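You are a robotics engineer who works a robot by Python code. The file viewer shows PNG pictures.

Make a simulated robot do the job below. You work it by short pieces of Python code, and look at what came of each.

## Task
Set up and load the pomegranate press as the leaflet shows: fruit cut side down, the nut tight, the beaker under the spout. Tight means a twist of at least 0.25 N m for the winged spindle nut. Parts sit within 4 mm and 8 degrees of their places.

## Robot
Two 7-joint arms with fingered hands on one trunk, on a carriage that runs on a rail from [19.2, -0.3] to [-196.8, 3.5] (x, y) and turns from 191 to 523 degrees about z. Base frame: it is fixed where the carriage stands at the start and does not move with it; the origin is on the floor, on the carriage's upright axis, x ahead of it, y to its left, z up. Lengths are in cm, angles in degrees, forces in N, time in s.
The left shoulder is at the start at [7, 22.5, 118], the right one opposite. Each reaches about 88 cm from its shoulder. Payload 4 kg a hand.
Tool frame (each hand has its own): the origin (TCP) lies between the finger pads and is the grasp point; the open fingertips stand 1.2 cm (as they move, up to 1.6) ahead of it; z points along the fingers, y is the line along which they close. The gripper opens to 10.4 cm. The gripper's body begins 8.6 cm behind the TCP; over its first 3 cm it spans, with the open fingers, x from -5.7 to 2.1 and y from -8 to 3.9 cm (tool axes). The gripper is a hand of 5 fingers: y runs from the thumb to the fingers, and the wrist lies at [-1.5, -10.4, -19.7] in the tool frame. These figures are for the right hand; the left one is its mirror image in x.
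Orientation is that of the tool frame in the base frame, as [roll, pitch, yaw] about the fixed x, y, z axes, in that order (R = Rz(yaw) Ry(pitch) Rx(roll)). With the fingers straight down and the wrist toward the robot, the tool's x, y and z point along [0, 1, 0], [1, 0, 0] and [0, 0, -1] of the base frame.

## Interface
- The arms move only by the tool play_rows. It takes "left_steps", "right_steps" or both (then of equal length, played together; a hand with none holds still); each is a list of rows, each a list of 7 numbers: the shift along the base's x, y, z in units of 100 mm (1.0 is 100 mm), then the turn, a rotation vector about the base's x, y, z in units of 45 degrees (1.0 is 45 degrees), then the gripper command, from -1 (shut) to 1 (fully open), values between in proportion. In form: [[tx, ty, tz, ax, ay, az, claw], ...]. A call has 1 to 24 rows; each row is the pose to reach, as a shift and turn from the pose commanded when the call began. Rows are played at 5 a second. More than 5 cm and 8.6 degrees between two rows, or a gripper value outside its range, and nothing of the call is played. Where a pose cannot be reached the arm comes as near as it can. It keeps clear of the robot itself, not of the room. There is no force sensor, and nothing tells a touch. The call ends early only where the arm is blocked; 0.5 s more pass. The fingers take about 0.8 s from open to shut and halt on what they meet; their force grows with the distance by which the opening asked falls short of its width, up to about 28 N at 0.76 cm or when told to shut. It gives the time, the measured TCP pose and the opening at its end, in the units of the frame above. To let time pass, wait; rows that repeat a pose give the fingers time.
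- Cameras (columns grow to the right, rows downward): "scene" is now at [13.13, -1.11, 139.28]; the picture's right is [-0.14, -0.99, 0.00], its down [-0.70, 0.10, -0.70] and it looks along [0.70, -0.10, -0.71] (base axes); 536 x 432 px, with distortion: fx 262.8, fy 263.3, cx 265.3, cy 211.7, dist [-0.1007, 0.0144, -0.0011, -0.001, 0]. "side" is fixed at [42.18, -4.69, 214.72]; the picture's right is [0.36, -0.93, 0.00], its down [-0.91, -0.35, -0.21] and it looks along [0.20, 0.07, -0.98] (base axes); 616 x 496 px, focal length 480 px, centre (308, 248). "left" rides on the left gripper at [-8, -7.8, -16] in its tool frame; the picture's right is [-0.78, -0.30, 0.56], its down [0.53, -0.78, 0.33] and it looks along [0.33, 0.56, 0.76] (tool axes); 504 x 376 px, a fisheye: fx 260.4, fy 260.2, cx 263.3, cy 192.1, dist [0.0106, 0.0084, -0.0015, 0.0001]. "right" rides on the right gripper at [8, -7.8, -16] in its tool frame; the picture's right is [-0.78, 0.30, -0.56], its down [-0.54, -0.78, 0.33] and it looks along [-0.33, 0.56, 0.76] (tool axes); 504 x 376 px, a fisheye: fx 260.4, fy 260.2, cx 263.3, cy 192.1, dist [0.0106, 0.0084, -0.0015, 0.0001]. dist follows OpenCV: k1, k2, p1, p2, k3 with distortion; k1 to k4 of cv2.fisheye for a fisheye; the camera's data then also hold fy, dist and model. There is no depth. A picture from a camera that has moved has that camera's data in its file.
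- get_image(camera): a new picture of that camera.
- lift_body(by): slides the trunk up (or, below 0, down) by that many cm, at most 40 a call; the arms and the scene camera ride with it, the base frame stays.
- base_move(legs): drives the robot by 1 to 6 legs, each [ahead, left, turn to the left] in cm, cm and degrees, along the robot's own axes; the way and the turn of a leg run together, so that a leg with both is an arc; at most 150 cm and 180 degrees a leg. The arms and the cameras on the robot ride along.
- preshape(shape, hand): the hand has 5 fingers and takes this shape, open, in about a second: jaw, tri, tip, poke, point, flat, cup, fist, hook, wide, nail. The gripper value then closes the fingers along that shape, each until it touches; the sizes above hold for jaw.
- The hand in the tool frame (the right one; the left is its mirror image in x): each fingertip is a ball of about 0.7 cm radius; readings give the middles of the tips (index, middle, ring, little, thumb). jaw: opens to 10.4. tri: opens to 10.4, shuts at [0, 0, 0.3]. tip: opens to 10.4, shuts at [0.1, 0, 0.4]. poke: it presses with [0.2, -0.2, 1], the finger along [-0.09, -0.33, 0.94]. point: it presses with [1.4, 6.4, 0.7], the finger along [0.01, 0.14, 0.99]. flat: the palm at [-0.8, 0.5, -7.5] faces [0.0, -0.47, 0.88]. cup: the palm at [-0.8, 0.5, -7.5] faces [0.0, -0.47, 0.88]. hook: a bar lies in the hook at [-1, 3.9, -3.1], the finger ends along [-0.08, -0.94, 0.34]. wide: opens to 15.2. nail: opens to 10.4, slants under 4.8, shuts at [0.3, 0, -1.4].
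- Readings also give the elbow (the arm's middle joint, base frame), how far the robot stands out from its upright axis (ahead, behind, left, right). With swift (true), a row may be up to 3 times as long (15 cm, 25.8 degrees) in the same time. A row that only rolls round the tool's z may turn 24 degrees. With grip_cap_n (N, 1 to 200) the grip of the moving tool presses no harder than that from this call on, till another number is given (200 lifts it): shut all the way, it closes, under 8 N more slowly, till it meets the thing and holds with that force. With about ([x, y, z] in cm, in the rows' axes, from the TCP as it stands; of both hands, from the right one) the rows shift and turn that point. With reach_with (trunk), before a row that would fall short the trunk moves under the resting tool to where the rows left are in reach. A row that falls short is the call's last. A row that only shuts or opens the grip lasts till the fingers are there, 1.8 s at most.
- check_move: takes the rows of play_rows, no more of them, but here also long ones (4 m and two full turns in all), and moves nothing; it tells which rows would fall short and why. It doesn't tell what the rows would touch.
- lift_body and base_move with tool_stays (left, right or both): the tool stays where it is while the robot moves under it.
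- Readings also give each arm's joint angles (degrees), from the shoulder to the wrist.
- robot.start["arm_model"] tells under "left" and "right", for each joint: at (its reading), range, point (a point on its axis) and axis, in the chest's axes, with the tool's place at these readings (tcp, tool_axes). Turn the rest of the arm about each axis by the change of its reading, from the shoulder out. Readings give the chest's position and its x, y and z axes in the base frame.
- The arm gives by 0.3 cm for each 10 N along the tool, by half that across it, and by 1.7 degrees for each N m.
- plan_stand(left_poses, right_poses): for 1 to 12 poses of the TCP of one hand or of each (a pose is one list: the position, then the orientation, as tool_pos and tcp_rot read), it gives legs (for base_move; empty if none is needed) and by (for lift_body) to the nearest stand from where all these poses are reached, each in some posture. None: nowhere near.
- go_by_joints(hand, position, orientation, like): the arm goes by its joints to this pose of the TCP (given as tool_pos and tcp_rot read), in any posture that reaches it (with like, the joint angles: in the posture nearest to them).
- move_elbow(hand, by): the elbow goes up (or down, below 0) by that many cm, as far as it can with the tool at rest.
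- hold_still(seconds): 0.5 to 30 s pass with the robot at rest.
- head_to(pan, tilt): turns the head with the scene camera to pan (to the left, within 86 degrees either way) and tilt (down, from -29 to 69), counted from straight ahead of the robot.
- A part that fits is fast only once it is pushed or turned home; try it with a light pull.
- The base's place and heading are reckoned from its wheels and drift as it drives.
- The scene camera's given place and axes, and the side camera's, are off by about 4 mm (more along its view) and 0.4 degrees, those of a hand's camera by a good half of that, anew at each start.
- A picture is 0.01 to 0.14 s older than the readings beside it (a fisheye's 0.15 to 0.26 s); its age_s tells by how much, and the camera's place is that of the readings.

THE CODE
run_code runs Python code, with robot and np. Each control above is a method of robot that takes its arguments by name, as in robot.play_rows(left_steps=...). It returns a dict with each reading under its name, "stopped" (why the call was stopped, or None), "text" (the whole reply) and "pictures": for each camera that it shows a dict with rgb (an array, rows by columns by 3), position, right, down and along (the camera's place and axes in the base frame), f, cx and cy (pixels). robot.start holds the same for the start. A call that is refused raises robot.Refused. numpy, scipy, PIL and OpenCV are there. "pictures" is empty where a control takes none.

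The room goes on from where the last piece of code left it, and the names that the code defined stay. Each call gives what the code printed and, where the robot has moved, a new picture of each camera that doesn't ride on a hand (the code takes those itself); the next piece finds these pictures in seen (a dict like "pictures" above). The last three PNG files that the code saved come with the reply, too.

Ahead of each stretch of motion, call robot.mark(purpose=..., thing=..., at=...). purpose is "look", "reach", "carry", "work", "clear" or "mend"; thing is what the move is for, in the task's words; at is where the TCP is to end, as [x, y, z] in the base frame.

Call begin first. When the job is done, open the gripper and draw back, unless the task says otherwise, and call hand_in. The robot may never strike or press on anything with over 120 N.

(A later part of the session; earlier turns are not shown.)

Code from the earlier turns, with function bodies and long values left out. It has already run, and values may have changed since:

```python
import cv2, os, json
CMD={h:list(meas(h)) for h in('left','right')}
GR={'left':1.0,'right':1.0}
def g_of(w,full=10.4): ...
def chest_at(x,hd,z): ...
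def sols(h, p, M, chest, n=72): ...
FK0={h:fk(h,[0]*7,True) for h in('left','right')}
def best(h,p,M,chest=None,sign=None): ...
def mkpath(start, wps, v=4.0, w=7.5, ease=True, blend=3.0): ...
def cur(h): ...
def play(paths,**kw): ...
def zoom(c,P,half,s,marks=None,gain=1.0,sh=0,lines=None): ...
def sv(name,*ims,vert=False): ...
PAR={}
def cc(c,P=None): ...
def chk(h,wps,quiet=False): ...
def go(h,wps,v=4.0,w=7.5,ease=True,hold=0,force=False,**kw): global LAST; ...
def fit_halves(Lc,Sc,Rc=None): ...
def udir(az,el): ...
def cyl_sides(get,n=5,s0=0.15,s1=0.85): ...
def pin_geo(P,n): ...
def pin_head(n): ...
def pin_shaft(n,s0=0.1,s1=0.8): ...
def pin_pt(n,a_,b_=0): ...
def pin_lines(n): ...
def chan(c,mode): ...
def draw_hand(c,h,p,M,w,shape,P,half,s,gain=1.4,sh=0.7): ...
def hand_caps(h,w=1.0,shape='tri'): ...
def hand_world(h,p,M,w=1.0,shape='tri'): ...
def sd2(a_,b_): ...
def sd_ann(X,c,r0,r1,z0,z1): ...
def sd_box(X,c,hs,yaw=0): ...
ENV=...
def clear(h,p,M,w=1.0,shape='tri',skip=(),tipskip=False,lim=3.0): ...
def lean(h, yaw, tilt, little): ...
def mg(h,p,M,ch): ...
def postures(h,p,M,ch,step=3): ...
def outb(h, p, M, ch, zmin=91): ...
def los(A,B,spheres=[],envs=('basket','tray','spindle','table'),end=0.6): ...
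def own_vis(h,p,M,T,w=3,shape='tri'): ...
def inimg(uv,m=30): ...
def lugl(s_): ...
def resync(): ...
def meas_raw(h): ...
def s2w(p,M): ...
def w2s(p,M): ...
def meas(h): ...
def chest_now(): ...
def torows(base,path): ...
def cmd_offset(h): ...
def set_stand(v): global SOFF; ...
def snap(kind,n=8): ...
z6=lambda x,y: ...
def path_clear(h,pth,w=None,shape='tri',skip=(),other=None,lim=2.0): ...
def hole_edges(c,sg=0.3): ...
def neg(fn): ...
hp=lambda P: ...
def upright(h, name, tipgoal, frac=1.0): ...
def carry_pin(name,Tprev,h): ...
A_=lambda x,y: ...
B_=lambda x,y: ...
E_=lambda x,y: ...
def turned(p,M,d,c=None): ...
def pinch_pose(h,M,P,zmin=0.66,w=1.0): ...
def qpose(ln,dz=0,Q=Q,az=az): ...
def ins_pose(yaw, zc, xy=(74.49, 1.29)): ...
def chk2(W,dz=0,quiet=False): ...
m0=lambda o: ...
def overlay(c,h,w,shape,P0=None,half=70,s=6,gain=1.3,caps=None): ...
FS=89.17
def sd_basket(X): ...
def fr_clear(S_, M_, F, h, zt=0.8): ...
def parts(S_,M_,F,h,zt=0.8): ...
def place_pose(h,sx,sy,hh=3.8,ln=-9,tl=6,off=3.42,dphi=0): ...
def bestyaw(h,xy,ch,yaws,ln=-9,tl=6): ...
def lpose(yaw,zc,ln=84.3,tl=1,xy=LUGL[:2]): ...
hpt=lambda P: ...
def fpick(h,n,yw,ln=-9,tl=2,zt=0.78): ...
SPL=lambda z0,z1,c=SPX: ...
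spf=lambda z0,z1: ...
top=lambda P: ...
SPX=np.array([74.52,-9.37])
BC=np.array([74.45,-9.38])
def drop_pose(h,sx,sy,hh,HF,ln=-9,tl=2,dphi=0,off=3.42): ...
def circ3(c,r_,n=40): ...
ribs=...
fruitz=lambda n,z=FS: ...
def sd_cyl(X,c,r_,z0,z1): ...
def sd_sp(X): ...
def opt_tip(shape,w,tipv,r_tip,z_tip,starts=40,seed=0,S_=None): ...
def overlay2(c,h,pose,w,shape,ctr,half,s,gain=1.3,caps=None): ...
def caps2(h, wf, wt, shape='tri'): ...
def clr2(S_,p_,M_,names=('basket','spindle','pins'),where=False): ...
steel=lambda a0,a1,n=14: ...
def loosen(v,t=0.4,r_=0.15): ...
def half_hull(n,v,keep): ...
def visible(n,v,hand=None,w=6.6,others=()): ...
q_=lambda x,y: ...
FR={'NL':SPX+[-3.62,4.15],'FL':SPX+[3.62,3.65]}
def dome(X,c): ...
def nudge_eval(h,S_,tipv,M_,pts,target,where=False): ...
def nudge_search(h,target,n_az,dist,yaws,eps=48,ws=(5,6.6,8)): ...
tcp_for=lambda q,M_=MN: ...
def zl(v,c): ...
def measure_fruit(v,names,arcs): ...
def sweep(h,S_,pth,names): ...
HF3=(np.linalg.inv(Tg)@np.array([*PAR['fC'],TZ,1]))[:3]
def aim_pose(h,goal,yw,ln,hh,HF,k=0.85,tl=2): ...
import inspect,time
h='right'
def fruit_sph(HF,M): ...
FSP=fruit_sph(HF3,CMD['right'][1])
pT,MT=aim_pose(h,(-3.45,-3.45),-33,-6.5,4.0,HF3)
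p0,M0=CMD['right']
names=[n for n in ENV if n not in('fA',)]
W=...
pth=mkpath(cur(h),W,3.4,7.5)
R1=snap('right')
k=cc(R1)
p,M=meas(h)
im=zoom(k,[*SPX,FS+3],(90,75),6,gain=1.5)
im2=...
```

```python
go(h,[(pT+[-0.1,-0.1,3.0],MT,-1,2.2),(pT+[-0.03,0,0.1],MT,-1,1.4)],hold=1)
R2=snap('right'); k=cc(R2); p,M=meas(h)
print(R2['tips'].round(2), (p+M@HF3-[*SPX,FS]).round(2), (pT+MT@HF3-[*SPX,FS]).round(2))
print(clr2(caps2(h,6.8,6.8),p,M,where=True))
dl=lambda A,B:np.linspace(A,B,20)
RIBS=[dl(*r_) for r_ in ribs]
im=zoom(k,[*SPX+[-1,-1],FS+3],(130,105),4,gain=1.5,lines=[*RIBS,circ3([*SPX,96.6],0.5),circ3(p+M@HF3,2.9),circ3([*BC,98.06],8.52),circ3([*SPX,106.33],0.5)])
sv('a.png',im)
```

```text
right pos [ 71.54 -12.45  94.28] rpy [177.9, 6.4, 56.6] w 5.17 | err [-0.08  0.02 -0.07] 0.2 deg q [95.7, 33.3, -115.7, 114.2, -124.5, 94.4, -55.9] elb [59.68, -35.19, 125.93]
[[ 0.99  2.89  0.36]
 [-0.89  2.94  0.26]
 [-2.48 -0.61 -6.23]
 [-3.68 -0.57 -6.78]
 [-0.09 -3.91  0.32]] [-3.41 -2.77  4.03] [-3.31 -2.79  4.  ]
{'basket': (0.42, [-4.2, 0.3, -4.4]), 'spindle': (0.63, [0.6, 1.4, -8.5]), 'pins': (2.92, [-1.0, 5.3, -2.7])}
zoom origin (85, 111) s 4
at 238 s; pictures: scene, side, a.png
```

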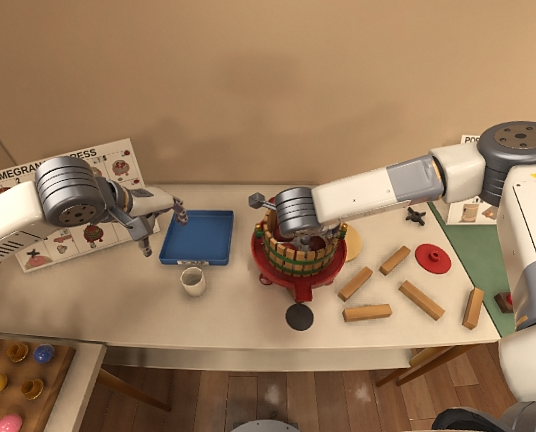

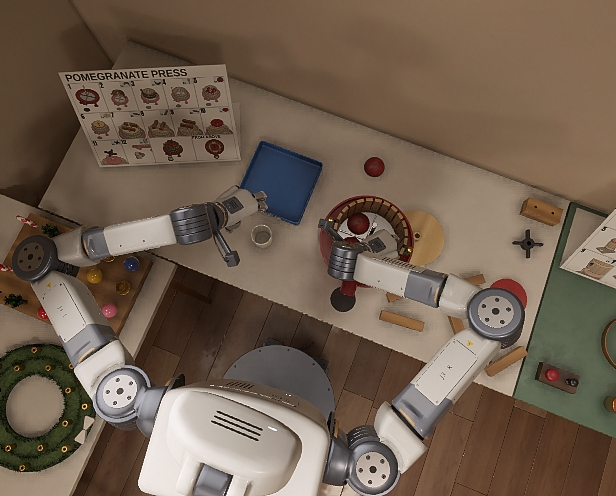

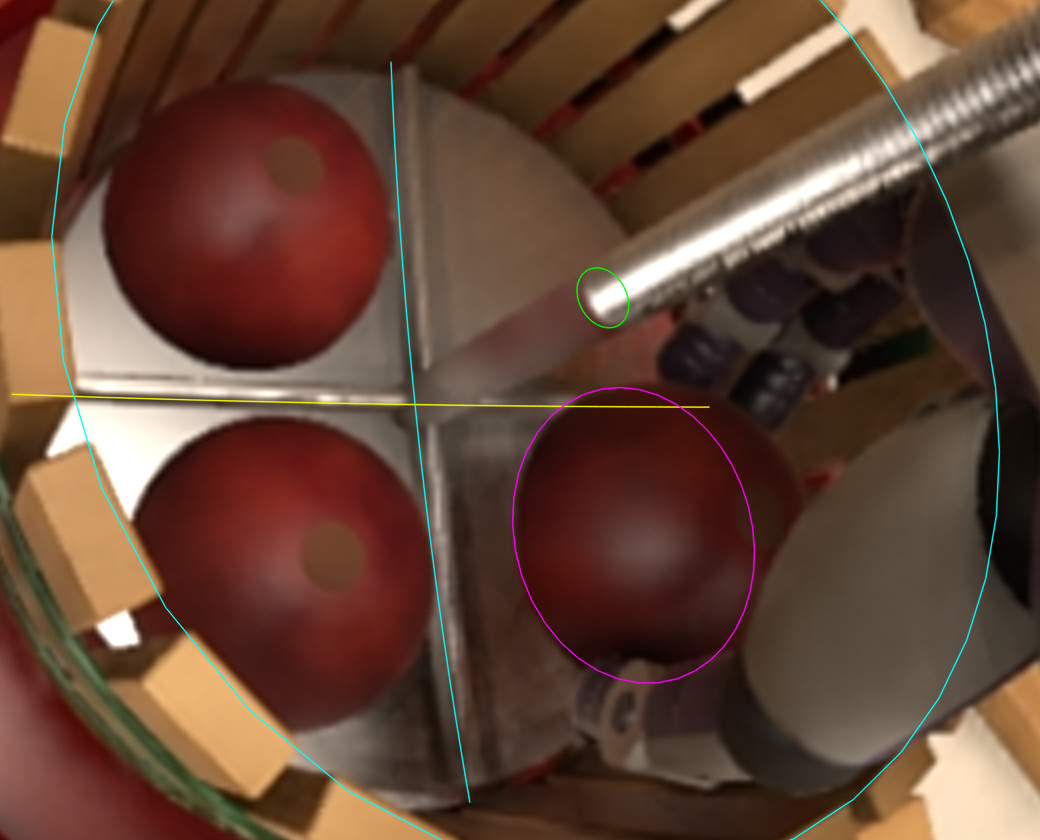

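```python
pR=CMD[h][0]+[0.08,-0.12,-0.05]
robot.mark(purpose='carry',thing='fruit half',at=[float(x) for x in pR])
pth=[(pR,MT,-1),(pR,MT,-1),(pR,MT,g_of(6.8)),(pR,MT,g_of(6.8)),(pR,MT,g_of(6.8))]
play({h:pth})
R3=snap('right'); k=cc(R3); p,M=meas(h); print(R3['tips'].round(2))
im=zoom(k,[*SPX+[-1,-1],FS+3],(130,105),4,gain=1.5,lines=[*RIBS,circ3([*SPX+[-3.45,-3.45],FS+0.24],2.9),circ3([*SPX+[-3.45,3.45],FS+0.24],2.9),circ3([*SPX+[3.45,3.45],FS+0.24],2.9)],marks=[[*SPX+3.45*np.array(s_),FS+3.05] for s_ in[(-1,-1),(-1,1),(1,1)]])
sv('a.png',im)
```

```text
right pos [ 71.56 -12.66  94.22] rpy [177.9, 6.4, 56.6] w 6.7 | err [-0.14 -0.07 -0.08] 0.2 deg q [95.7, 33.4, -115.8, 114.0, -124.6, 94.2, -56.1] elb [59.67, -35.21, 125.82]
[[ 0.91  4.07  0.38]
 [-0.88  4.04  0.34]
 [-2.56 -0.66 -5.55]
 [-3.76 -0.81 -6.39]
 [-0.11 -4.21  0.3 ]]
zoom origin (84, 113) s 4
at 240 s; pictures: scene, side, a.png
```

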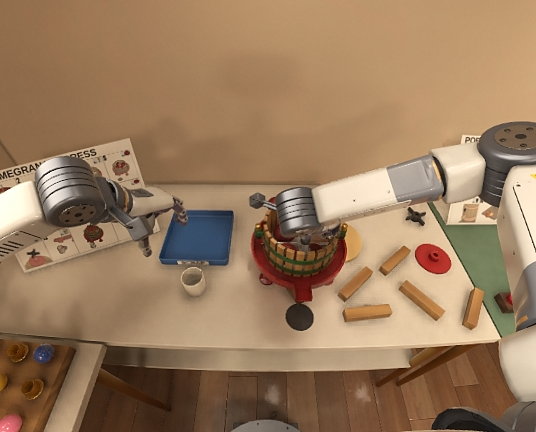

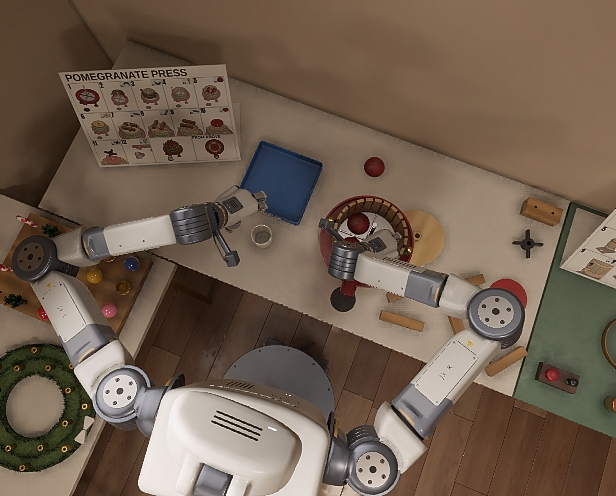

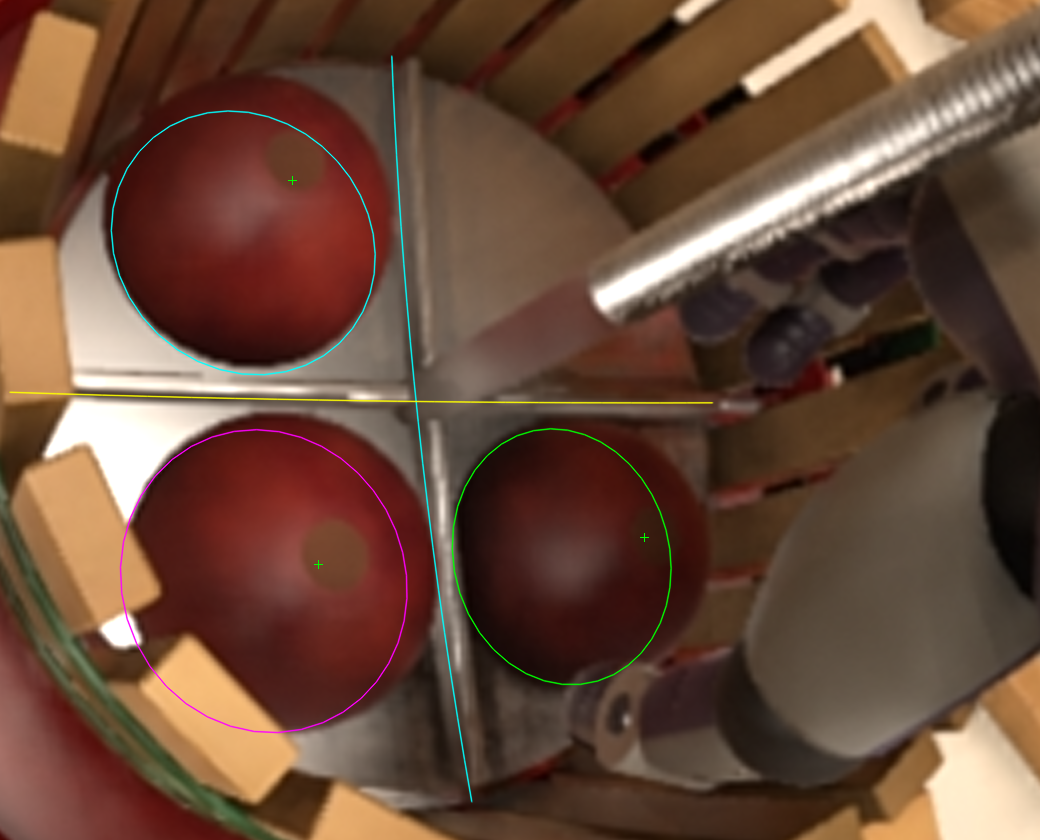

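```python
FR['NR']=SPX+[-3.35,-3.45]
ch0=chest_now(); print(ch0[0], PAR['fA'])
chz=lambda z:(np.array([*ch0[0][:2],z]),ch0[1])
S8=caps2(h,8.5,8.5)
for yw in(0,20,40,55):
  for ln,tl in[(-8,2),(-4,2),(0,2),(-6,6),(0,6)]:
    p,M=fpick(h,'fA',yw,ln,tl)
    print(yw,ln,tl,p.round(1),[m0(outb(h,p,M,chz(z))) for z in(124.3,121,118,115)],clr2(S8,p,M,('basket','tray','spindle','pins','table','wall')))
HFn=np.array([0.15,-0.3,1.05])
for yw in(35,45,55,62):
    p,M=aim_pose(h,(3.45,-3.45),yw,-6.5,4.0,HFn)
    print('place',yw,[m0(outb(h,p,M,chz(z))) for z in(124.3,121,118,115)],[m0(outb(h,p+[0,0,7],M,chz(z))) for z in(124.3,121,118,115)],clr2(caps2(h,6.8,6.8),p,M))
```

```text
[ 18.56  -0.5  123.96] [98.98 -4.49]
0 -8 2 [99.  -4.4 81.3] [None, 18, 27, 30] {'basket': 1.24, 'tray': 4.5, 'spindle': 9.41, 'pins': 9.01, 'table': 0.01, 'wall': 4.87}
0 -4 2 [99.  -4.5 81.3] [None, 23, 30, 32] {'basket': 0.77, 'tray': 4.3, 'spindle': 8.88, 'pins': 9.5, 'table': 0.0, 'wall': 4.87}
0 0 2 [99.  -4.5 81.3] [11, 27, 32, 35] {'basket': 0.39, 'tray': 4.1, 'spindle': 8.47, 'pins': 10.08, 'table': 0.0, 'wall': 4.86}
0 -6 6 [99.  -4.5 81.5] [20, 29, 32, 34] {'basket': -0.37, 'tray': 3.52, 'spindle': 7.89, 'pins': 7.89, 'table': -0.11, 'wall': 5.15}
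0 0 6 [99.  -4.5 81.5] [25, 32, 35, 37] {'basket': -1.02, 'tray': 3.23, 'spindle': 7.18, 'pins': 8.82, 'table': -0.11, 'wall': 5.14}
20 -8 2 [99.  -4.5 81.3] [3, 16, 20, 22] {'basket': 0.4, 'tray': 4.25, 'spindle': 8.47, 'pins': 9.49, 'table': 0.01, 'wall': 5.07}
20 -4 2 [99.  -4.5 81.3] [None, 9, 14, 17] {'basket': 0.7, 'tray': 4.4, 'spindle': 8.79, 'pins': 9.8, 'table': 0.0, 'wall': 4.98}
20 0 2 [99.  -4.5 81.3] [None, 2, 8, 11] {'basket': 1.07, 'tray': 4.55, 'spindle': 9.24, 'pins': 10.26, 'table': 0.0, 'wall': 4.89}
20 -6 6 [98.9 -4.5 81.5] [20, 27, 29, 29] {'basket': -0.89, 'tray': 3.44, 'spindle': 7.31, 'pins': 8.55, 'table': -0.11, 'wall': 5.3}
20 0 6 [99.  -4.5 81.5] [4, 14, 19, 22] {'basket': -0.3, 'tray': 3.66, 'spindle': 8.0, 'pins': 9.15, 'table': -0.11, 'wall': 5.15}
40 -8 2 [98.9 -4.5 81.3] [None, 20, 20, 17] {'basket': 1.48, 'tray': 4.53, 'spindle': 9.86, 'pins': 8.25, 'table': 0.01, 'wall': 5.92}
40 -4 2 [99.  -4.5 81.3] [None, None, 22, 21] {'basket': 1.61, 'tray': 5.23, 'spindle': 10.35, 'pins': 9.26, 'table': 0.0, 'wall': 5.76}
40 0 2 [99.  -4.5 81.3] [None, None, 9, 22] {'basket': 1.86, 'tray': 5.82, 'spindle': 10.6, 'pins': 10.37, 'table': 0.0, 'wall': 5.59}
40 -6 6 [98.9 -4.5 81.5] [None, 25, 21, 19] {'basket': 0.42, 'tray': 4.29, 'spindle': 9.17, 'pins': 8.22, 'table': -0.11, 'wall': 6.06}
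40 0 6 [99.  -4.5 81.5] [None, 11, 24, 25] {'basket': 0.71, 'tray': 5.04, 'spindle': 9.45, 'pins': 9.85, 'table': -0.11, 'wall': 5.8}
55 -8 2 [98.9 -4.5 81.3] [None, None, None, 21] {'basket': -0.37, 'tray': 4.57, 'spindle': 8.37, 'pins': 9.83, 'table': 0.01, 'wall': 6.86}
55 -4 2 [99.  -4.5 81.3] [None, None, None, None] {'basket': 0.33, 'tray': 5.21, 'spindle': 9.07, 'pins': 11.01, 'table': 0.0, 'wall': 6.33}
55 0 2 [99.  -4.5 81.3] [None, None, None, None] {'basket': 1.16, 'tray': 5.83, 'spindle': 9.88, 'pins': 12.26, 'table': 0.0, 'wall': 5.82}
55 -6 6 [98.9 -4.5 81.5] [None, None, 13, 24] {'basket': -0.89, 'tray': 4.58, 'spindle': 7.85, 'pins': 10.46, 'table': -0.11, 'wall': 6.96}
55 0 6 [99.  -4.5 81.5] [None, None, None, None] {'basket': 0.33, 'tray': 5.4, 'spindle': 9.07, 'pins': 12.28, 'table': -0.11, 'wall': 6.16}
place 35 [33, 32, 31, 29] [31, 29, 27, 24] {'basket': -0.28, 'spindle': 0.53, 'pins': 3.85}
place 45 [25, 22, 17, 14] [17, 13, 11, 10] {'basket': 0.33, 'spindle': 0.64, 'pins': 3.12}
place 55 [23, 19, 16, 11] [15, 13, 10, 7] {'basket': 0.35, 'spindle': 0.61, 'pins': 2.5}
place 62 [25, 22, 19, 17] [19, 16, 13, 11] {'basket': 0.38, 'spindle': 0.48, 'pins': 2.16}
at 240 s; pictures: none, as the robot has not moved
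```

```python
def forearm_clear(h,p,M,e,names=('basket','spindle','pins'),r=4.6):
    T0,A0,pts,axs=FK0[h]; Wc=p+M@(A0.T@(pts[5]-T0)); X=np.linspace(Wc,np.array(e,float),40)
    return {n:round(float((ENV[n](X)-r).min()),1) for n in names}
for yw in(25,32,40):
  for ln,tl in[(-6,2),(-4,0),(-4,2),(-7,0)]:
    p,M=fpick(h,'fA',yw,ln,tl)
    for z in(118,116):
        o=outb(h,p,M,chz(z))
        print(yw,ln,tl,z,o,clr2(S8,p,M,('basket',)),o and forearm_clear(h,p,M,o[2]))
```

```text
25 -6 2 118 (6, [81, 11, -113, 35, -91, 31, -165], [62, -22, 112]) {'basket': 0.75} {'basket': -0.3, 'spindle': 0.6, 'pins': 5.4}
25 -6 2 116 (8, [83, 12, -113, 39, -92, 33, -163], [62, -23, 111]) {'basket': 0.75} {'basket': -0.4, 'spindle': 0.9, 'pins': 4.8}
25 -4 0 118 (2, [61, 0, -18, 30, -162, 53, 169], [59, -17, 103]) {'basket': 1.77} {'basket': -1.2, 'spindle': -1.7, 'pins': 3.3}
25 -4 0 116 (1, [61, 0, -18, 34, -162, 56, 170], [59, -18, 101]) {'basket': 1.77} {'basket': -1.6, 'spindle': -1.2, 'pins': 2.2}
25 -4 2 118 (3, [79, 11, -108, 34, -91, 32, -169], [62, -23, 111]) {'basket': 1.0} {'basket': -0.3, 'spindle': 1.3, 'pins': 4.7}
25 -4 2 116 (5, [82, 13, -108, 38, -92, 34, -166], [62, -23, 110]) {'basket': 1.0} {'basket': -0.4, 'spindle': 1.3, 'pins': 4.2}
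25 -7 0 118 (3, [81, 9, -112, 32, -89, 34, -169], [62, -21, 112]) {'basket': 1.44} {'basket': 0.2, 'spindle': -0.0, 'pins': 6.0}
25 -7 0 116 (5, [83, 10, -112, 35, -91, 35, -166], [62, -22, 111]) {'basket': 1.44} {'basket': 0.1, 'spindle': 0.4, 'pins': 5.4}
32 -6 2 118 (10, [60, 2, -23, 33, -153, 51, 161], [58, -19, 102]) {'basket': 1.26} {'basket': -1.8, 'spindle': -0.5, 'pins': 1.9}
32 -6 2 116 (9, [60, 3, -23, 37, -154, 55, 163], [59, -19, 100]) {'basket': 1.26} {'basket': -2.5, 'spindle': -0.4, 'pins': 1.1}
32 -4 0 118 (12, [63, 2, -23, 26, -150, 51, 159], [59, -18, 104]) {'basket': 2.33} {'basket': -0.9, 'spindle': -0.6, 'pins': 2.9}
32 -4 0 116 (10, [63, 2, -23, 31, -151, 55, 161], [59, -19, 102]) {'basket': 2.33} {'basket': -1.3, 'spindle': -0.1, 'pins': 1.8}
32 -4 2 118 (11, [61, 3, -23, 31, -150, 51, 160], [59, -19, 103]) {'basket': 1.63} {'basket': -1.5, 'spindle': 0.0, 'pins': 1.9}
32 -4 2 116 (10, [61, 3, -23, 35, -151, 54, 162], [59, -19, 101]) {'basket': 1.63} {'basket': -1.9, 'spindle': 0.0, 'pins': 1.2}
32 -7 0 118 (9, [62, 2, -28, 30, -151, 51, 163], [59, -19, 104]) {'basket': 1.83} {'basket': -1.0, 'spindle': -0.7, 'pins': 2.9}
32 -7 0 116 (8, [62, 2, -23, 34, -156, 55, 163], [59, -18, 101]) {'basket': 1.83} {'basket': -1.6, 'spindle': -1.1, 'pins': 2.2}
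40 -6 2 118 (22, [63, 4, -28, 28, -140, 50, 150], [59, -19, 104]) {'basket': 1.53} {'basket': -1.3, 'spindle': 0.4, 'pins': 2.1}
40 -6 2 116 (20, [62, 5, -28, 32, -141, 53, 152], [59, -20, 102]) {'basket': 1.53} {'basket': -1.7, 'spindle': 0.9, 'pins': 0.9}
40 -4 0 118 (16, [81, 5, -129, 18, -36, 35, 144], [62, -19, 111]) {'basket': 2.19} {'basket': 0.8, 'spindle': 1.0, 'pins': 5.5}
40 -4 0 116 (22, [66, 3, -28, 25, -139, 53, 149], [60, -19, 104]) {'basket': 2.19} {'basket': -0.8, 'spindle': 0.7, 'pins': 2.1}
40 -4 2 118 (22, [81, 8, -124, 24, -43, 31, 147], [62, -21, 112]) {'basket': 1.61} {'basket': 0.6, 'spindle': 2.1, 'pins': 5.2}
40 -4 2 116 (21, [63, 4, -24, 29, -142, 54, 149], [59, -19, 102]) {'basket': 1.61} {'basket': -1.7, 'spindle': 0.8, 'pins': 1.1}
40 -7 0 118 (21, [64, 3, -28, 25, -142, 50, 150], [60, -19, 105]) {'basket': 2.07} {'basket': -0.7, 'spindle': 0.2, 'pins': 2.8}
40 -7 0 116 (20, [64, 4, -28, 30, -143, 54, 152], [60, -19, 103]) {'basket': 2.07} {'basket': -1.1, 'spindle': 0.2, 'pins': 2.0}
at 240 s; pictures: none, as the robot has not moved
```

```python
t0=time.time()
for hh_,yws in[('left',(-135,-110,-90,-70,-50,-20,10,45)),('right',(20,45,70))]:
    q0,res=nudge_search(hh_,'FL',45,0.5,yws,eps=52,ws=(5,8))
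    print(hh_,q0.round(2))
    for r_ in res[:14]: print(r_)
print(time.time()-t0)
```

```text
left [79.73 -4.14 92.13]
(0.55, 'index', 8, -135, -43.0, -30.0, 27, ('basket', [2.6, 0.5, -3.6]))
(0.43, 'index', 5, -135, -38.0, -36.0, 31, ('basket', [2.5, -0.7, -3.7]))
right [79.73 -4.14 92.13]
8.167885541915894
at 240 s; pictures: none, as the robot has not moved
```

```python
def posts(h,p,M,ch):
    # postures in the present branch (elbow high and outward), with margins
    sg=-1 if h=='left' else 1; T0,A0,pts,axs=FK0[h]; Sh=ch[0]+ch[1]@pts[1]; Wc=p+M@(A0.T@(pts[5]-T0)); d=(Wc-Sh); n=np.array([d[1],-d[0],0])*sg; n/=np.linalg.norm(n)
    return [x for x in sols(h,p,M,ch,72) if x[1][5]*sg>0 and (x[2]-Sh)@n>-2 and x[1][4]*sg<0 and x[1][6]*sg<30 and x[1][2]*sg<-60 and x[1][0]<150]
for hd in(15,22,28,35):
  for z in(124,120):
    ch=chest_at(18.6,hd,z)
    for yw,ln,tl in[(0,-8,0),(10,-8,0),(20,-6,0),(32,-7,0)]:
        p,M=fpick(h,'fA',yw,ln,tl); s=posts(h,p,M,ch)
        if not s: continue
        b=max(s,key=lambda x:x[0]); good=[x for x in s if x[0]>8]
        print(hd,z,yw,int(b[0]),b[1].round().astype(int).tolist(),b[2].round().tolist(),forearm_clear(h,p,M,b[2],r=4.2),'elb z range',good and (int(min(x[2][2] for x in good)),int(max(x[2][2] for x in good))),clr2(S8,p,M,('basket',)))
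    p,M=aim_pose(h,(3.45,-3.45),47,-6.5,4.0,HFn)
    print('   place',[ (lambda s:(int(max(x[0] for x in s)),max(s,key=lambda x:x[0])[1].round().astype(int).tolist()) if s else None)(posts(h,p+[0,0,dz],M,ch)) for dz in(0,7)])
    Mn=lean('left',-135,-43,-30); pn=np.array([79.73,-4.14,92.13])-Mn@np.array([-0.85,4.7,0.45]); print('   nudge',m0(outb('left',pn,Mn,ch)))
```

```text
15 124 0 33 [75, 15, -110, 36, -119, 44, -122] [64.0, -19.0, 115.0] {'basket': 1.2, 'spindle': -1.9, 'pins': 8.7} elb z range (108, 117) {'basket': 2.02}
15 124 10 37 [74, 18, -106, 39, -119, 39, -133] [64.0, -21.0, 114.0] {'basket': 0.9, 'spindle': -0.7, 'pins': 8.4} elb z range (108, 118) {'basket': 1.4}
15 124 20 24 [78, 20, -118, 40, -100, 28, -148] [64.0, -21.0, 116.0] {'basket': 1.1, 'spindle': 1.0, 'pins': 8.4} elb z range (108, 118) {'basket': 1.36}
   place [(23, [100, 66, -121, 113, -122, 34, -149]), (17, [115, 67, -126, 116, -109, 39, -155])]
   nudge 15
15 120 0 41 [78, 19, -105, 44, -123, 49, -122] [64.0, -21.0, 113.0] {'basket': 0.9, 'spindle': -1.4, 'pins': 8.0} elb z range (105, 117) {'basket': 2.02}
15 120 10 40 [79, 22, -106, 47, -119, 43, -132] [64.0, -23.0, 113.0] {'basket': 0.7, 'spindle': 0.0, 'pins': 7.3} elb z range (105, 117) {'basket': 1.4}
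15 120 20 27 [83, 23, -119, 47, -101, 31, -145] [65.0, -23.0, 115.0] {'basket': 1.1, 'spindle': 1.7, 'pins': 7.7} elb z range (106, 117) {'basket': 1.36}
15 120 32 3 [81, 25, -114, 46, -91, 29, -169] [65.0, -24.0, 114.0] {'basket': 1.3, 'spindle': 2.9, 'pins': 6.9} elb z range [] {'basket': 1.83}
   place [(19, [108, 66, -124, 115, -115, 37, -152]), (13, [122, 66, -128, 116, -102, 42, -158])]
   nudge 15
22 124 0 37 [76, 29, -110, 50, -125, 46, -113] [67.0, -21.0, 116.0] {'basket': 1.4, 'spindle': -0.0, 'pins': 9.4} elb z range (108, 120) {'basket': 2.02}
22 124 10 38 [74, 32, -105, 52, -126, 41, -124] [66.0, -23.0, 115.0] {'basket': 1.1, 'spindle': 0.9, 'pins': 8.4} elb z range (108, 120) {'basket': 1.4}
22 124 20 34 [77, 34, -113, 52, -114, 31, -137] [66.0, -24.0, 117.0] {'basket': 1.3, 'spindle': 2.5, 'pins': 8.4} elb z range (108, 120) {'basket': 1.36}
22 124 32 12 [82, 33, -125, 51, -92, 20, -159] [67.0, -23.0, 119.0] {'basket': 1.8, 'spindle': 3.6, 'pins': 9.0} elb z range (114, 120) {'basket': 1.83}
   place [(19, [106, 77, -128, 118, -124, 35, -149]), (14, [115, 80, -124, 121, -111, 45, -158])]
   nudge 4
22 120 0 36 [78, 32, -105, 56, -127, 52, -115] [67.0, -23.0, 113.0] {'basket': 1.1, 'spindle': 0.2, 'pins': 7.9} elb z range (105, 119) {'basket': 2.02}
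22 120 10 39 [79, 35, -106, 58, -124, 45, -124] [66.0, -25.0, 114.0] {'basket': 0.9, 'spindle': 1.3, 'pins': 7.5} elb z range (105, 119) {'basket': 1.4}
22 120 20 33 [80, 37, -107, 58, -116, 36, -138] [66.0, -26.0, 114.0] {'basket': 1.1, 'spindle': 2.9, 'pins': 7.1} elb z range (106, 119) {'basket': 1.36}
22 120 32 15 [88, 35, -126, 57, -93, 23, -156] [67.0, -25.0, 118.0] {'basket': 1.8, 'spindle': 3.9, 'pins': 8.5} elb z range (111, 119) {'basket': 1.83}
   place [(16, [103, 80, -116, 120, -117, 42, -156]), (11, [129, 80, -132, 121, -104, 48, -160])]
   nudge 4
28 124 0 34 [76, 40, -108, 59, -129, 48, -108] [68.0, -22.0, 117.0] {'basket': 1.5, 'spindle': 1.0, 'pins': 9.7} elb z range (108, 121) {'basket': 2.02}
28 124 10 36 [76, 42, -110, 60, -128, 41, -117] [68.0, -24.0, 117.0] {'basket': 1.3, 'spindle': 1.8, 'pins': 9.2} elb z range (108, 121) {'basket': 1.4}
28 124 20 39 [73, 45, -104, 60, -123, 34, -133] [67.0, -26.0, 116.0] {'basket': 1.3, 'spindle': 3.2, 'pins': 8.1} elb z range (109, 121) {'basket': 1.36}
28 124 32 21 [83, 43, -125, 59, -103, 20, -148] [68.0, -24.0, 120.0] {'basket': 2.0, 'spindle': 4.4, 'pins': 9.5} elb z range (111, 121) {'basket': 1.83}
   place [None, (9, [129, 93, -134, 124, -112, 51, -162])]
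   nudge None
28 120 0 36 [81, 43, -110, 64, -127, 51, -109] [68.0, -24.0, 115.0] {'basket': 1.4, 'spindle': 1.2, 'pins': 8.7} elb z range (106, 119) {'basket': 2.02}
28 120 10 36 [81, 45, -111, 66, -126, 44, -118] [68.0, -25.0, 115.0] {'basket': 1.1, 'spindle': 2.1, 'pins': 8.3} elb z range (106, 120) {'basket': 1.4}
28 120 20 38 [79, 48, -106, 66, -121, 37, -134] [67.0, -27.0, 115.0] {'basket': 1.2, 'spindle': 3.6, 'pins': 7.3} elb z range (106, 120) {'basket': 1.36}
28 120 32 22 [86, 47, -121, 64, -105, 26, -150] [68.0, -26.0, 117.0] {'basket': 1.8, 'spindle': 4.7, 'pins': 8.4} elb z range (108, 119) {'basket': 1.83}
   place [(13, [62, 92, -75, 124, -117, 43, -158]), (7, [96, 93, -94, 125, -106, 55, -164])]
   nudge None
35 124 0 32 [78, 51, -114, 67, -130, 47, -102] [70.0, -23.0, 119.0] {'basket': 1.8, 'spindle': 2.0, 'pins': 10.0} elb z range (109, 121) {'basket': 2.02}
35 124 10 31 [75, 54, -108, 68, -132, 42, -113] [69.0, -25.0, 118.0] {'basket': 1.4, 'spindle': 2.5, 'pins': 9.5} elb z range (109, 122) {'basket': 1.4}
35 124 20 37 [75, 56, -110, 68, -126, 32, -125] [69.0, -26.0, 118.0] {'basket': 1.5, 'spindle': 3.9, 'pins': 9.1} elb z range (110, 122) {'basket': 1.36}
35 124 32 27 [80, 56, -119, 66, -114, 22, -143] [69.0, -26.0, 120.0] {'basket': 2.0, 'spindle': 5.0, 'pins': 9.5} elb z range (110, 121) {'basket': 1.83}
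   place [(19, [35, 103, -64, 125, -129, 28, -143]), (12, [54, 106, -67, 128, -110, 38, -159])]
   nudge None
35 120 0 33 [80, 55, -109, 72, -130, 52, -106] [70.0, -25.0, 116.0] {'basket': 1.5, 'spindle': 1.9, 'pins': 9.0} elb z range (107, 120) {'basket': 2.02}
35 120 10 34 [81, 57, -110, 73, -129, 45, -115] [69.0, -26.0, 116.0] {'basket': 1.3, 'spindle': 2.7, 'pins': 8.6} elb z range (108, 120) {'basket': 1.4}
35 120 20 39 [77, 60, -104, 73, -125, 38, -130] [68.0, -28.0, 115.0] {'basket': 1.3, 'spindle': 4.1, 'pins': 7.6} elb z range (109, 120) {'basket': 1.36}
35 120 32 25 [83, 60, -114, 71, -113, 28, -147] [69.0, -28.0, 117.0] {'basket': 1.8, 'spindle': 5.2, 'pins': 8.2} elb z range (109, 120) {'basket': 1.83}
   place [(17, [39, 106, -61, 127, -118, 31, -151]), (7, [67, 106, -70, 128, -102, 47, -165])]
   nudge None
at 240 s; pictures: none, as the robot has not moved
```

```python
hl='left'; HFl=np.array([-0.15,-0.3,1.05]); S8l=caps2(hl,8.5,8.5)
bq=lambda s:(lambda b:(int(b[0]),b[1].round().astype(int).tolist(),b[2].round().astype(int).tolist()))(max(s,key=lambda x:x[0])) if s else None
for hd in(-5,-12,-20,-28):
  for z in(124,119):
    ch=chest_at(18.6,hd,z)
    for yw,ln,tl in[(-35,-8,2),(-55,-8,2),(-70,-8,2)]:
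        p,M=fpick(hl,'fA',yw,ln,tl); b=bq(posts(hl,p,M,ch))
        if b: print(hd,z,yw,b,forearm_clear(hl,p,M,b[2],r=4.2),clr2(S8l,p,M,('basket','pins')))
    for yw in(-120,-135):
        p,M=aim_pose(hl,(3.45,-3.45),yw,-6.5,4.0,HFl)
        print('   place',hd,z,yw,[bq(posts(hl,p+[0,0,dz],M,ch)) for dz in(0,7)],clr2(caps2(hl,6.8,6.8),p,M))
    print('   nudge',outb('left',pn,Mn,ch))
```

```text
place -5 124 -120 [None, None] {'basket': -0.49, 'spindle': 0.44, 'pins': 1.3}
   place -5 124 -135 [None, None] {'basket': 0.33, 'spindle': 0.64, 'pins': 1.99}
   nudge (45, [79, 22, -88, 87, 68, -67, -82], [60, 30, 118])
   place -5 119 -120 [None, None] {'basket': -0.49, 'spindle': 0.44, 'pins': 1.3}
   place -5 119 -135 [None, None] {'basket': 0.33, 'spindle': 0.64, 'pins': 1.99}
   nudge (45, [88, 23, -92, 88, 75, -67, -81], [61, 30, 118])
   place -12 124 -120 [None, None] {'basket': -0.49, 'spindle': 0.44, 'pins': 1.3}
   place -12 124 -135 [None, None] {'basket': 0.33, 'spindle': 0.64, 'pins': 1.99}
   nudge (49, [81, 33, -91, 94, 68, -65, -77], [62, 30, 119])
   place -12 119 -120 [None, None] {'basket': -0.49, 'spindle': 0.44, 'pins': 1.3}
   place -12 119 -135 [None, None] {'basket': 0.33, 'spindle': 0.64, 'pins': 1.99}
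   nudge (48, [91, 33, -96, 96, 76, -65, -76], [63, 31, 119])
   place -20 124 -120 [None, None] {'basket': -0.49, 'spindle': 0.44, 'pins': 1.3}
   place -20 124 -135 [None, None] {'basket': 0.33, 'spindle': 0.64, 'pins': 1.99}
   nudge (41, [73, 45, -81, 102, 63, -71, -75], [64, 31, 117])
   place -20 119 -120 [None, None] {'basket': -0.49, 'spindle': 0.44, 'pins': 1.3}
   place -20 119 -135 [None, None] {'basket': 0.33, 'spindle': 0.64, 'pins': 1.99}
   nudge (40, [79, 45, -81, 104, 68, -74, -75], [64, 31, 115])
   place -28 124 -120 [None, None] {'basket': -0.49, 'spindle': 0.44, 'pins': 1.3}
   place -28 124 -135 [None, None] {'basket': 0.33, 'spindle': 0.64, 'pins': 1.99}
   nudge (34, [54, 53, -58, 109, 57, -79, -78], [64, 31, 112])
   place -28 119 -120 [None, None] {'basket': -0.49, 'spindle': 0.44, 'pins': 1.3}
   place -28 119 -135 [None, None] {'basket': 0.33, 'spindle': 0.64, 'pins': 1.99}
   nudge (33, [67, 56, -66, 111, 65, -80, -75], [65, 31, 112])
at 240 s; pictures: none, as the robot has not moved
```

```python
def posts(h,p,M,ch):
    sg=-1 if h=='left' else 1; T0,A0,pts,axs=FK0[h]; Sh=ch[0]+ch[1]@pts[1]; Wc=p+M@(A0.T@(pts[5]-T0)); d=(Wc-Sh); n=np.array([d[1],-d[0],0])*sg; n/=np.linalg.norm(n)
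    return [x for x in sols(h,p,M,ch,72) if x[1][5]*sg>0 and (x[2]-Sh)@n>-2 and x[1][4]*sg<20 and x[1][2]<-30 and x[1][0]<150]
for hd in(-5,-12,-20,-28):
  for z in(124,119):
    ch=chest_at(18.6,hd,z)
    for yw,ln,tl in[(-35,-8,2),(-55,-8,2),(-70,-8,2)]:
        p,M=fpick(hl,'fA',yw,ln,tl); b=bq(posts(hl,p,M,ch))
        if b: print(hd,z,yw,b,forearm_clear(hl,p,M,b[2],r=4.2),clr2(S8l,p,M,('basket','pins')))
    for yw in(-135,-150):
        p,M=aim_pose(hl,(3.45,-3.45),yw,-6.5,4.0,HFl)
        print('   place',hd,z,yw,[bq(posts(hl,p+[0,0,dz],M,ch)) for dz in(0,7)],best(hl,p,M,ch,0))
print([robot.start['arm_model']['left'][k_] for k_ in robot.start['arm_model']['left'] if k_ not in('tcp','tool_axes')])
```

```text
place -5 124 -135 [(22, [80, 0, -89, 39, 123, -80, -99], [61, 17, 118]), (24, [86, 2, -88, 43, 125, -83, -94], [61, 18, 122])] (np.float64(22.9), array([ 80.,  -0., -89.,  39., -57.,  80.,  81.]), array([ 61.,  17., 118.]))
   place -5 124 -150 [None, (13, [87, -9, -89, 22, 126, -98, -114], [60, 11, 122])] None
   place -5 119 -135 [(24, [84, 2, -88, 42, 124, -82, -95], [61, 17, 116]), (25, [92, 2, -91, 43, 131, -84, -92], [61, 18, 120])] (np.float64(24.6), array([ 84.,   2., -88.,  42., -56.,  82.,  85.]), array([ 61.,  17., 116.]))
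   place -5 119 -150 [(12, [85, -10, -90, 20, 125, -97, -116], [60, 11, 116]), (13, [91, -9, -88, 22, 128, -101, -111], [60, 11, 120])] (np.float64(12.7), array([ 85., -10., -90.,  20., -55.,  97.,  64.]), array([ 60.,  11., 116.]))
   place -12 124 -135 [(37, [80, 14, -89, 53, 122, -75, -93], [64, 20, 118]), (36, [86, 16, -88, 57, 125, -78, -89], [64, 20, 122])] (np.float64(37.1), array([ 80.,  14., -89.,  53., -58.,  75.,  87.]), array([ 64.,  20., 118.]))
   place -12 124 -150 [(29, [83, 6, -97, 40, 131, -86, -112], [63, 15, 119]), (26, [89, 8, -97, 44, 134, -89, -107], [64, 16, 123])] (np.float64(29.3), array([ 83.,   6., -97.,  40., -49.,  86.,  68.]), array([ 63.,  15., 119.]))
-12 119 -35 (28, [64, 6, -52, 30, 43, -44, -5], [61, 15, 105]) {'basket': 3.2, 'spindle': 11.0, 'pins': 3.4} {'basket': -0.49, 'pins': 9.55}
   place -12 119 -135 [(37, [84, 15, -88, 56, 124, -77, -90], [64, 20, 116]), (33, [90, 16, -87, 57, 127, -81, -86], [64, 20, 119])] (np.float64(38.2), array([ 86.,  15., -94.,  56., -51.,  75.,  89.]), array([ 64.,  20., 117.]))
   place -12 119 -150 [(27, [87, 8, -97, 43, 133, -88, -108], [64, 16, 117]), (23, [96, 8, -101, 44, 140, -91, -106], [64, 16, 122])] (np.float64(29.8), array([  91.,    7., -107.,   43.,  -38.,   85.,   69.]), array([ 64.,  15., 119.]))
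-20 124 -35 (37, [55, 16, -44, 40, 36, -44, -2], [62, 17, 106]) {'basket': 3.7, 'spindle': 11.5, 'pins': 4.3} {'basket': -0.49, 'pins': 9.55}
-20 124 -55 (27, [56, 13, -31, 30, 52, -46, -44], [62, 15, 107]) {'basket': 6.0, 'spindle': 13.7, 'pins': 5.9} {'basket': 0.81, 'pins': 8.49}
   place -20 124 -135 [(42, [79, 28, -88, 66, 121, -71, -89], [66, 22, 118]), (39, [86, 30, -88, 69, 124, -75, -84], [67, 22, 122])] (np.float64(47.3), array([  85.,   28., -100.,   66.,  -49.,   67.,   88.]), array([ 67.,  21., 121.]))
   place -20 124 -150 [(33, [81, 22, -93, 56, 127, -81, -105], [67, 18, 119]), (29, [88, 24, -93, 59, 130, -85, -100], [67, 19, 123])] (np.float64(37.9), array([  89.,   21., -109.,   56.,  -39.,   76.,   70.]), array([ 67.,  17., 123.]))
-20 119 -35 (46, [62, 24, -64, 49, 48, -46, 9], [64, 20, 105]) {'basket': 4.2, 'spindle': 12.2, 'pins': 5.1} {'basket': -0.49, 'pins': 9.55}
-20 119 -55 (39, [57, 18, -34, 41, 52, -52, -35], [63, 18, 102]) {'basket': 6.4, 'spindle': 14.7, 'pins': 5.9} {'basket': 0.81, 'pins': 8.49}
-20 119 -70 (25, [62, 15, -32, 27, 65, -56, -62], [64, 15, 105]) {'basket': 7.5, 'spindle': 15.3, 'pins': 6.8} {'basket': 3.7, 'pins': 8.46}
   place -20 119 -135 [(40, [84, 30, -88, 68, 123, -74, -85], [67, 22, 116]), (36, [90, 30, -88, 69, 127, -78, -81], [67, 22, 119])] (np.float64(45.8), array([  90.,   29., -100.,   68.,  -47.,   69.,   91.]), array([ 67.,  22., 119.]))
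   place -20 119 -150 [(31, [86, 24, -93, 58, 129, -84, -102], [67, 19, 117]), (27, [95, 24, -98, 59, 137, -86, -100], [67, 19, 122])] (np.float64(36.3), array([  94.,   22., -109.,   58.,  -37.,   79.,   73.]), array([ 67.,  18., 120.]))
-28 124 -35 (51, [47, 30, -42, 54, 37, -47, 6], [63, 19, 105]) {'basket': 4.0, 'spindle': 12.0, 'pins': 4.7} {'basket': -0.49, 'pins': 9.55}
-28 124 -55 (45, [48, 28, -34, 47, 56, -47, -33], [63, 19, 105]) {'basket': 6.8, 'spindle': 15.0, 'pins': 6.8} {'basket': 0.81, 'pins': 8.49}
-28 124 -70 (34, [52, 26, -32, 36, 70, -52, -61], [65, 17, 106]) {'basket': 8.4, 'spindle': 16.3, 'pins': 8.0} {'basket': 3.7, 'pins': 8.46}
   place -28 124 -135 [(44, [77, 42, -86, 76, 120, -69, -85], [68, 23, 118]), (41, [84, 44, -87, 79, 123, -73, -80], [69, 24, 122])] (np.float64(49.2), array([ 81.,  42., -93.,  76., -55.,  66.,  93.]), array([ 68.,  23., 120.]))
   place -28 124 -150 [(37, [81, 37, -92, 67, 126, -78, -101], [69, 20, 119]), (33, [88, 38, -93, 70, 130, -82, -97], [69, 20, 123])] (np.float64(41.5), array([  87.,   36., -105.,   67.,  -44.,   73.,   75.]), array([ 69.,  19., 122.]))
-28 119 -35 (59, [56, 37, -58, 61, 45, -49, 15], [65, 22, 104]) {'basket': 4.4, 'spindle': 12.6, 'pins': 5.6} {'basket': -0.49, 'pins': 9.55}
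-28 119 -55 (52, [49, 31, -32, 55, 53, -54, -28], [64, 20, 101]) {'basket': 6.9, 'spindle': 15.3, 'pins': 6.6} {'basket': 0.81, 'pins': 8.49}
-28 119 -70 (43, [53, 31, -35, 46, 70, -57, -52], [65, 19, 103]) {'basket': 8.7, 'spindle': 17.0, 'pins': 8.1} {'basket': 3.7, 'pins': 8.46}
   place -28 119 -135 [(42, [82, 43, -87, 78, 122, -71, -82], [68, 23, 116]), (38, [90, 44, -87, 79, 125, -76, -78], [69, 24, 119])] (np.float64(46.9), array([  90.,   43., -100.,   78.,  -49.,   66.,   94.]), array([ 69.,  23., 119.]))
   place -28 119 -150 [(34, [86, 38, -93, 70, 129, -80, -98], [69, 20, 117]), (30, [93, 39, -93, 70, 132, -85, -94], [69, 21, 121])] (np.float64(38.8), array([  93.,   37., -105.,   70.,  -43.,   76.,   78.]), array([ 69.,  20., 120.]))
[[91.23, 31.52, -48.84, 105.37, 63.79, -115.17, 56.81], [[-66.0, 170.0], [-23.0, 147.0], [-147.0, 147.0], [2.0, 144.0], [-164.0, 164.0], [-115.0, 115.0], [-172.0, 172.0]], [[7.0, 15.5, 0.0], [7.0, 22.5, 0.0], [15.69, 27.83, 0.19], [36.73, 38.99, 1.96], [40.01, 31.9, 8.88], [43.05, 15.42, 22.76], [46.36, 15.42, 18.36]], [[0.0, -1.0, 0.0], [-0.0215, 0.0, 0.9998], [-0.8523, -0.5228, -0.0183], [0.3602, -0.5611, -0.7452], [-0.1398, 0.7574, -0.6378], [-0.6683, -0.5475, -0.5036], [-0.6018, 0.0, 0.7987]], [False, False, False, False, False, False, False]]
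at 240 s; pictures: none, as the robot has not moved
```

```python
h='right'; g=GR[h]; pR,MT=CMD[h]
Wr=[(pR+[0,0,7.2],MT,g,2.4),(np.array([72.0,-19.0,103.0]),lean(h,-24,2,0),g),(np.array([75.0,-30.0,103.0]),lean(h,-5,2,12),g_of(6))]
Wl=[(np.array([83.,13.,102.]),lean('left',-55,1,-7),g_of(8.6))]
pr=mkpath(cur('right'),Wr,3.6,7.5); pl=mkpath(cur('left'),Wl,2.2,7.5)
print(len(pr),len(pl),sweep('right',caps2('right',6.8,6.8),pr,['basket','spindle','pins']),sweep('left',caps2('left',8.5,8.5),pl,['basket','spindle','pins','beaker']))
print([m0(outb('right',x[0],x[1],chest_now())) for x in pr])
print([m0(outb('left',Wl[0][0],Wl[0][1],chest_at(18.6,hd,124))) for hd in(7,0,-10,-20,-26)])
print(chk('right',Wr),chk('left',Wl))
```

```text
9 10 {'basket': 1.03, 'spindle': 0.64, 'pins': 2.87} {'basket': 11.38, 'spindle': 19.29, 'pins': 11.25, 'beaker': 14.87}
[20, 15, 14, 15, 19, 17, 18, 22, 25]
[52, 56, 46, 38, 35]
every row is in reach
every row is in reach
True True
at 240 s; pictures: scene, side
```

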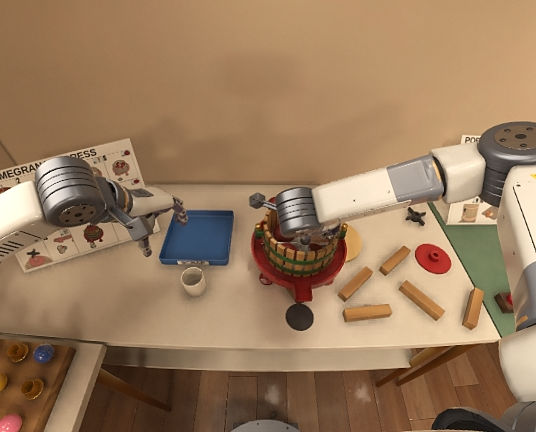

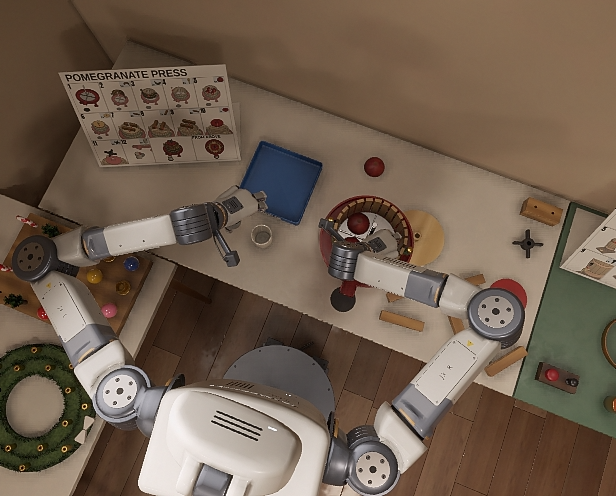

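```python
robot.mark(purpose='clear',thing='fruit half',at=[75.,-30.,103.])
play({'right':pr+[pr[-1]]})
R4=snap('right'); s1=snap('side'); c1=snap('scene')
k=cc(s1)
sv('a.png',zoom(k,[*SPX,91],32,14,gain=1.3,marks=[[*SPX+[0,-0.1]+3.45*np.array(s_),FS+3.05] for s_ in[(-1,-1),(-1,1),(1,1)]]))
sv('b.png',cv2.resize(R4['rgb'],None,fx=2,fy=2,interpolation=cv2.INTER_CUBIC))
```

```text
right pos [ 74.91 -30.19 102.96] rpy [177.9, -12.3, 85.4] w 5.99 | err [-0.09 -0.19 -0.04] 0.3 deg q [107.6, 83.3, -114.0, 117.9, -117.4, 50.2, -118.6] elb [38.01, -54.28, 125.08]
zoom origin (335, 207) s 14
at 242 s; pictures: scene, side, a.png, b.png
```

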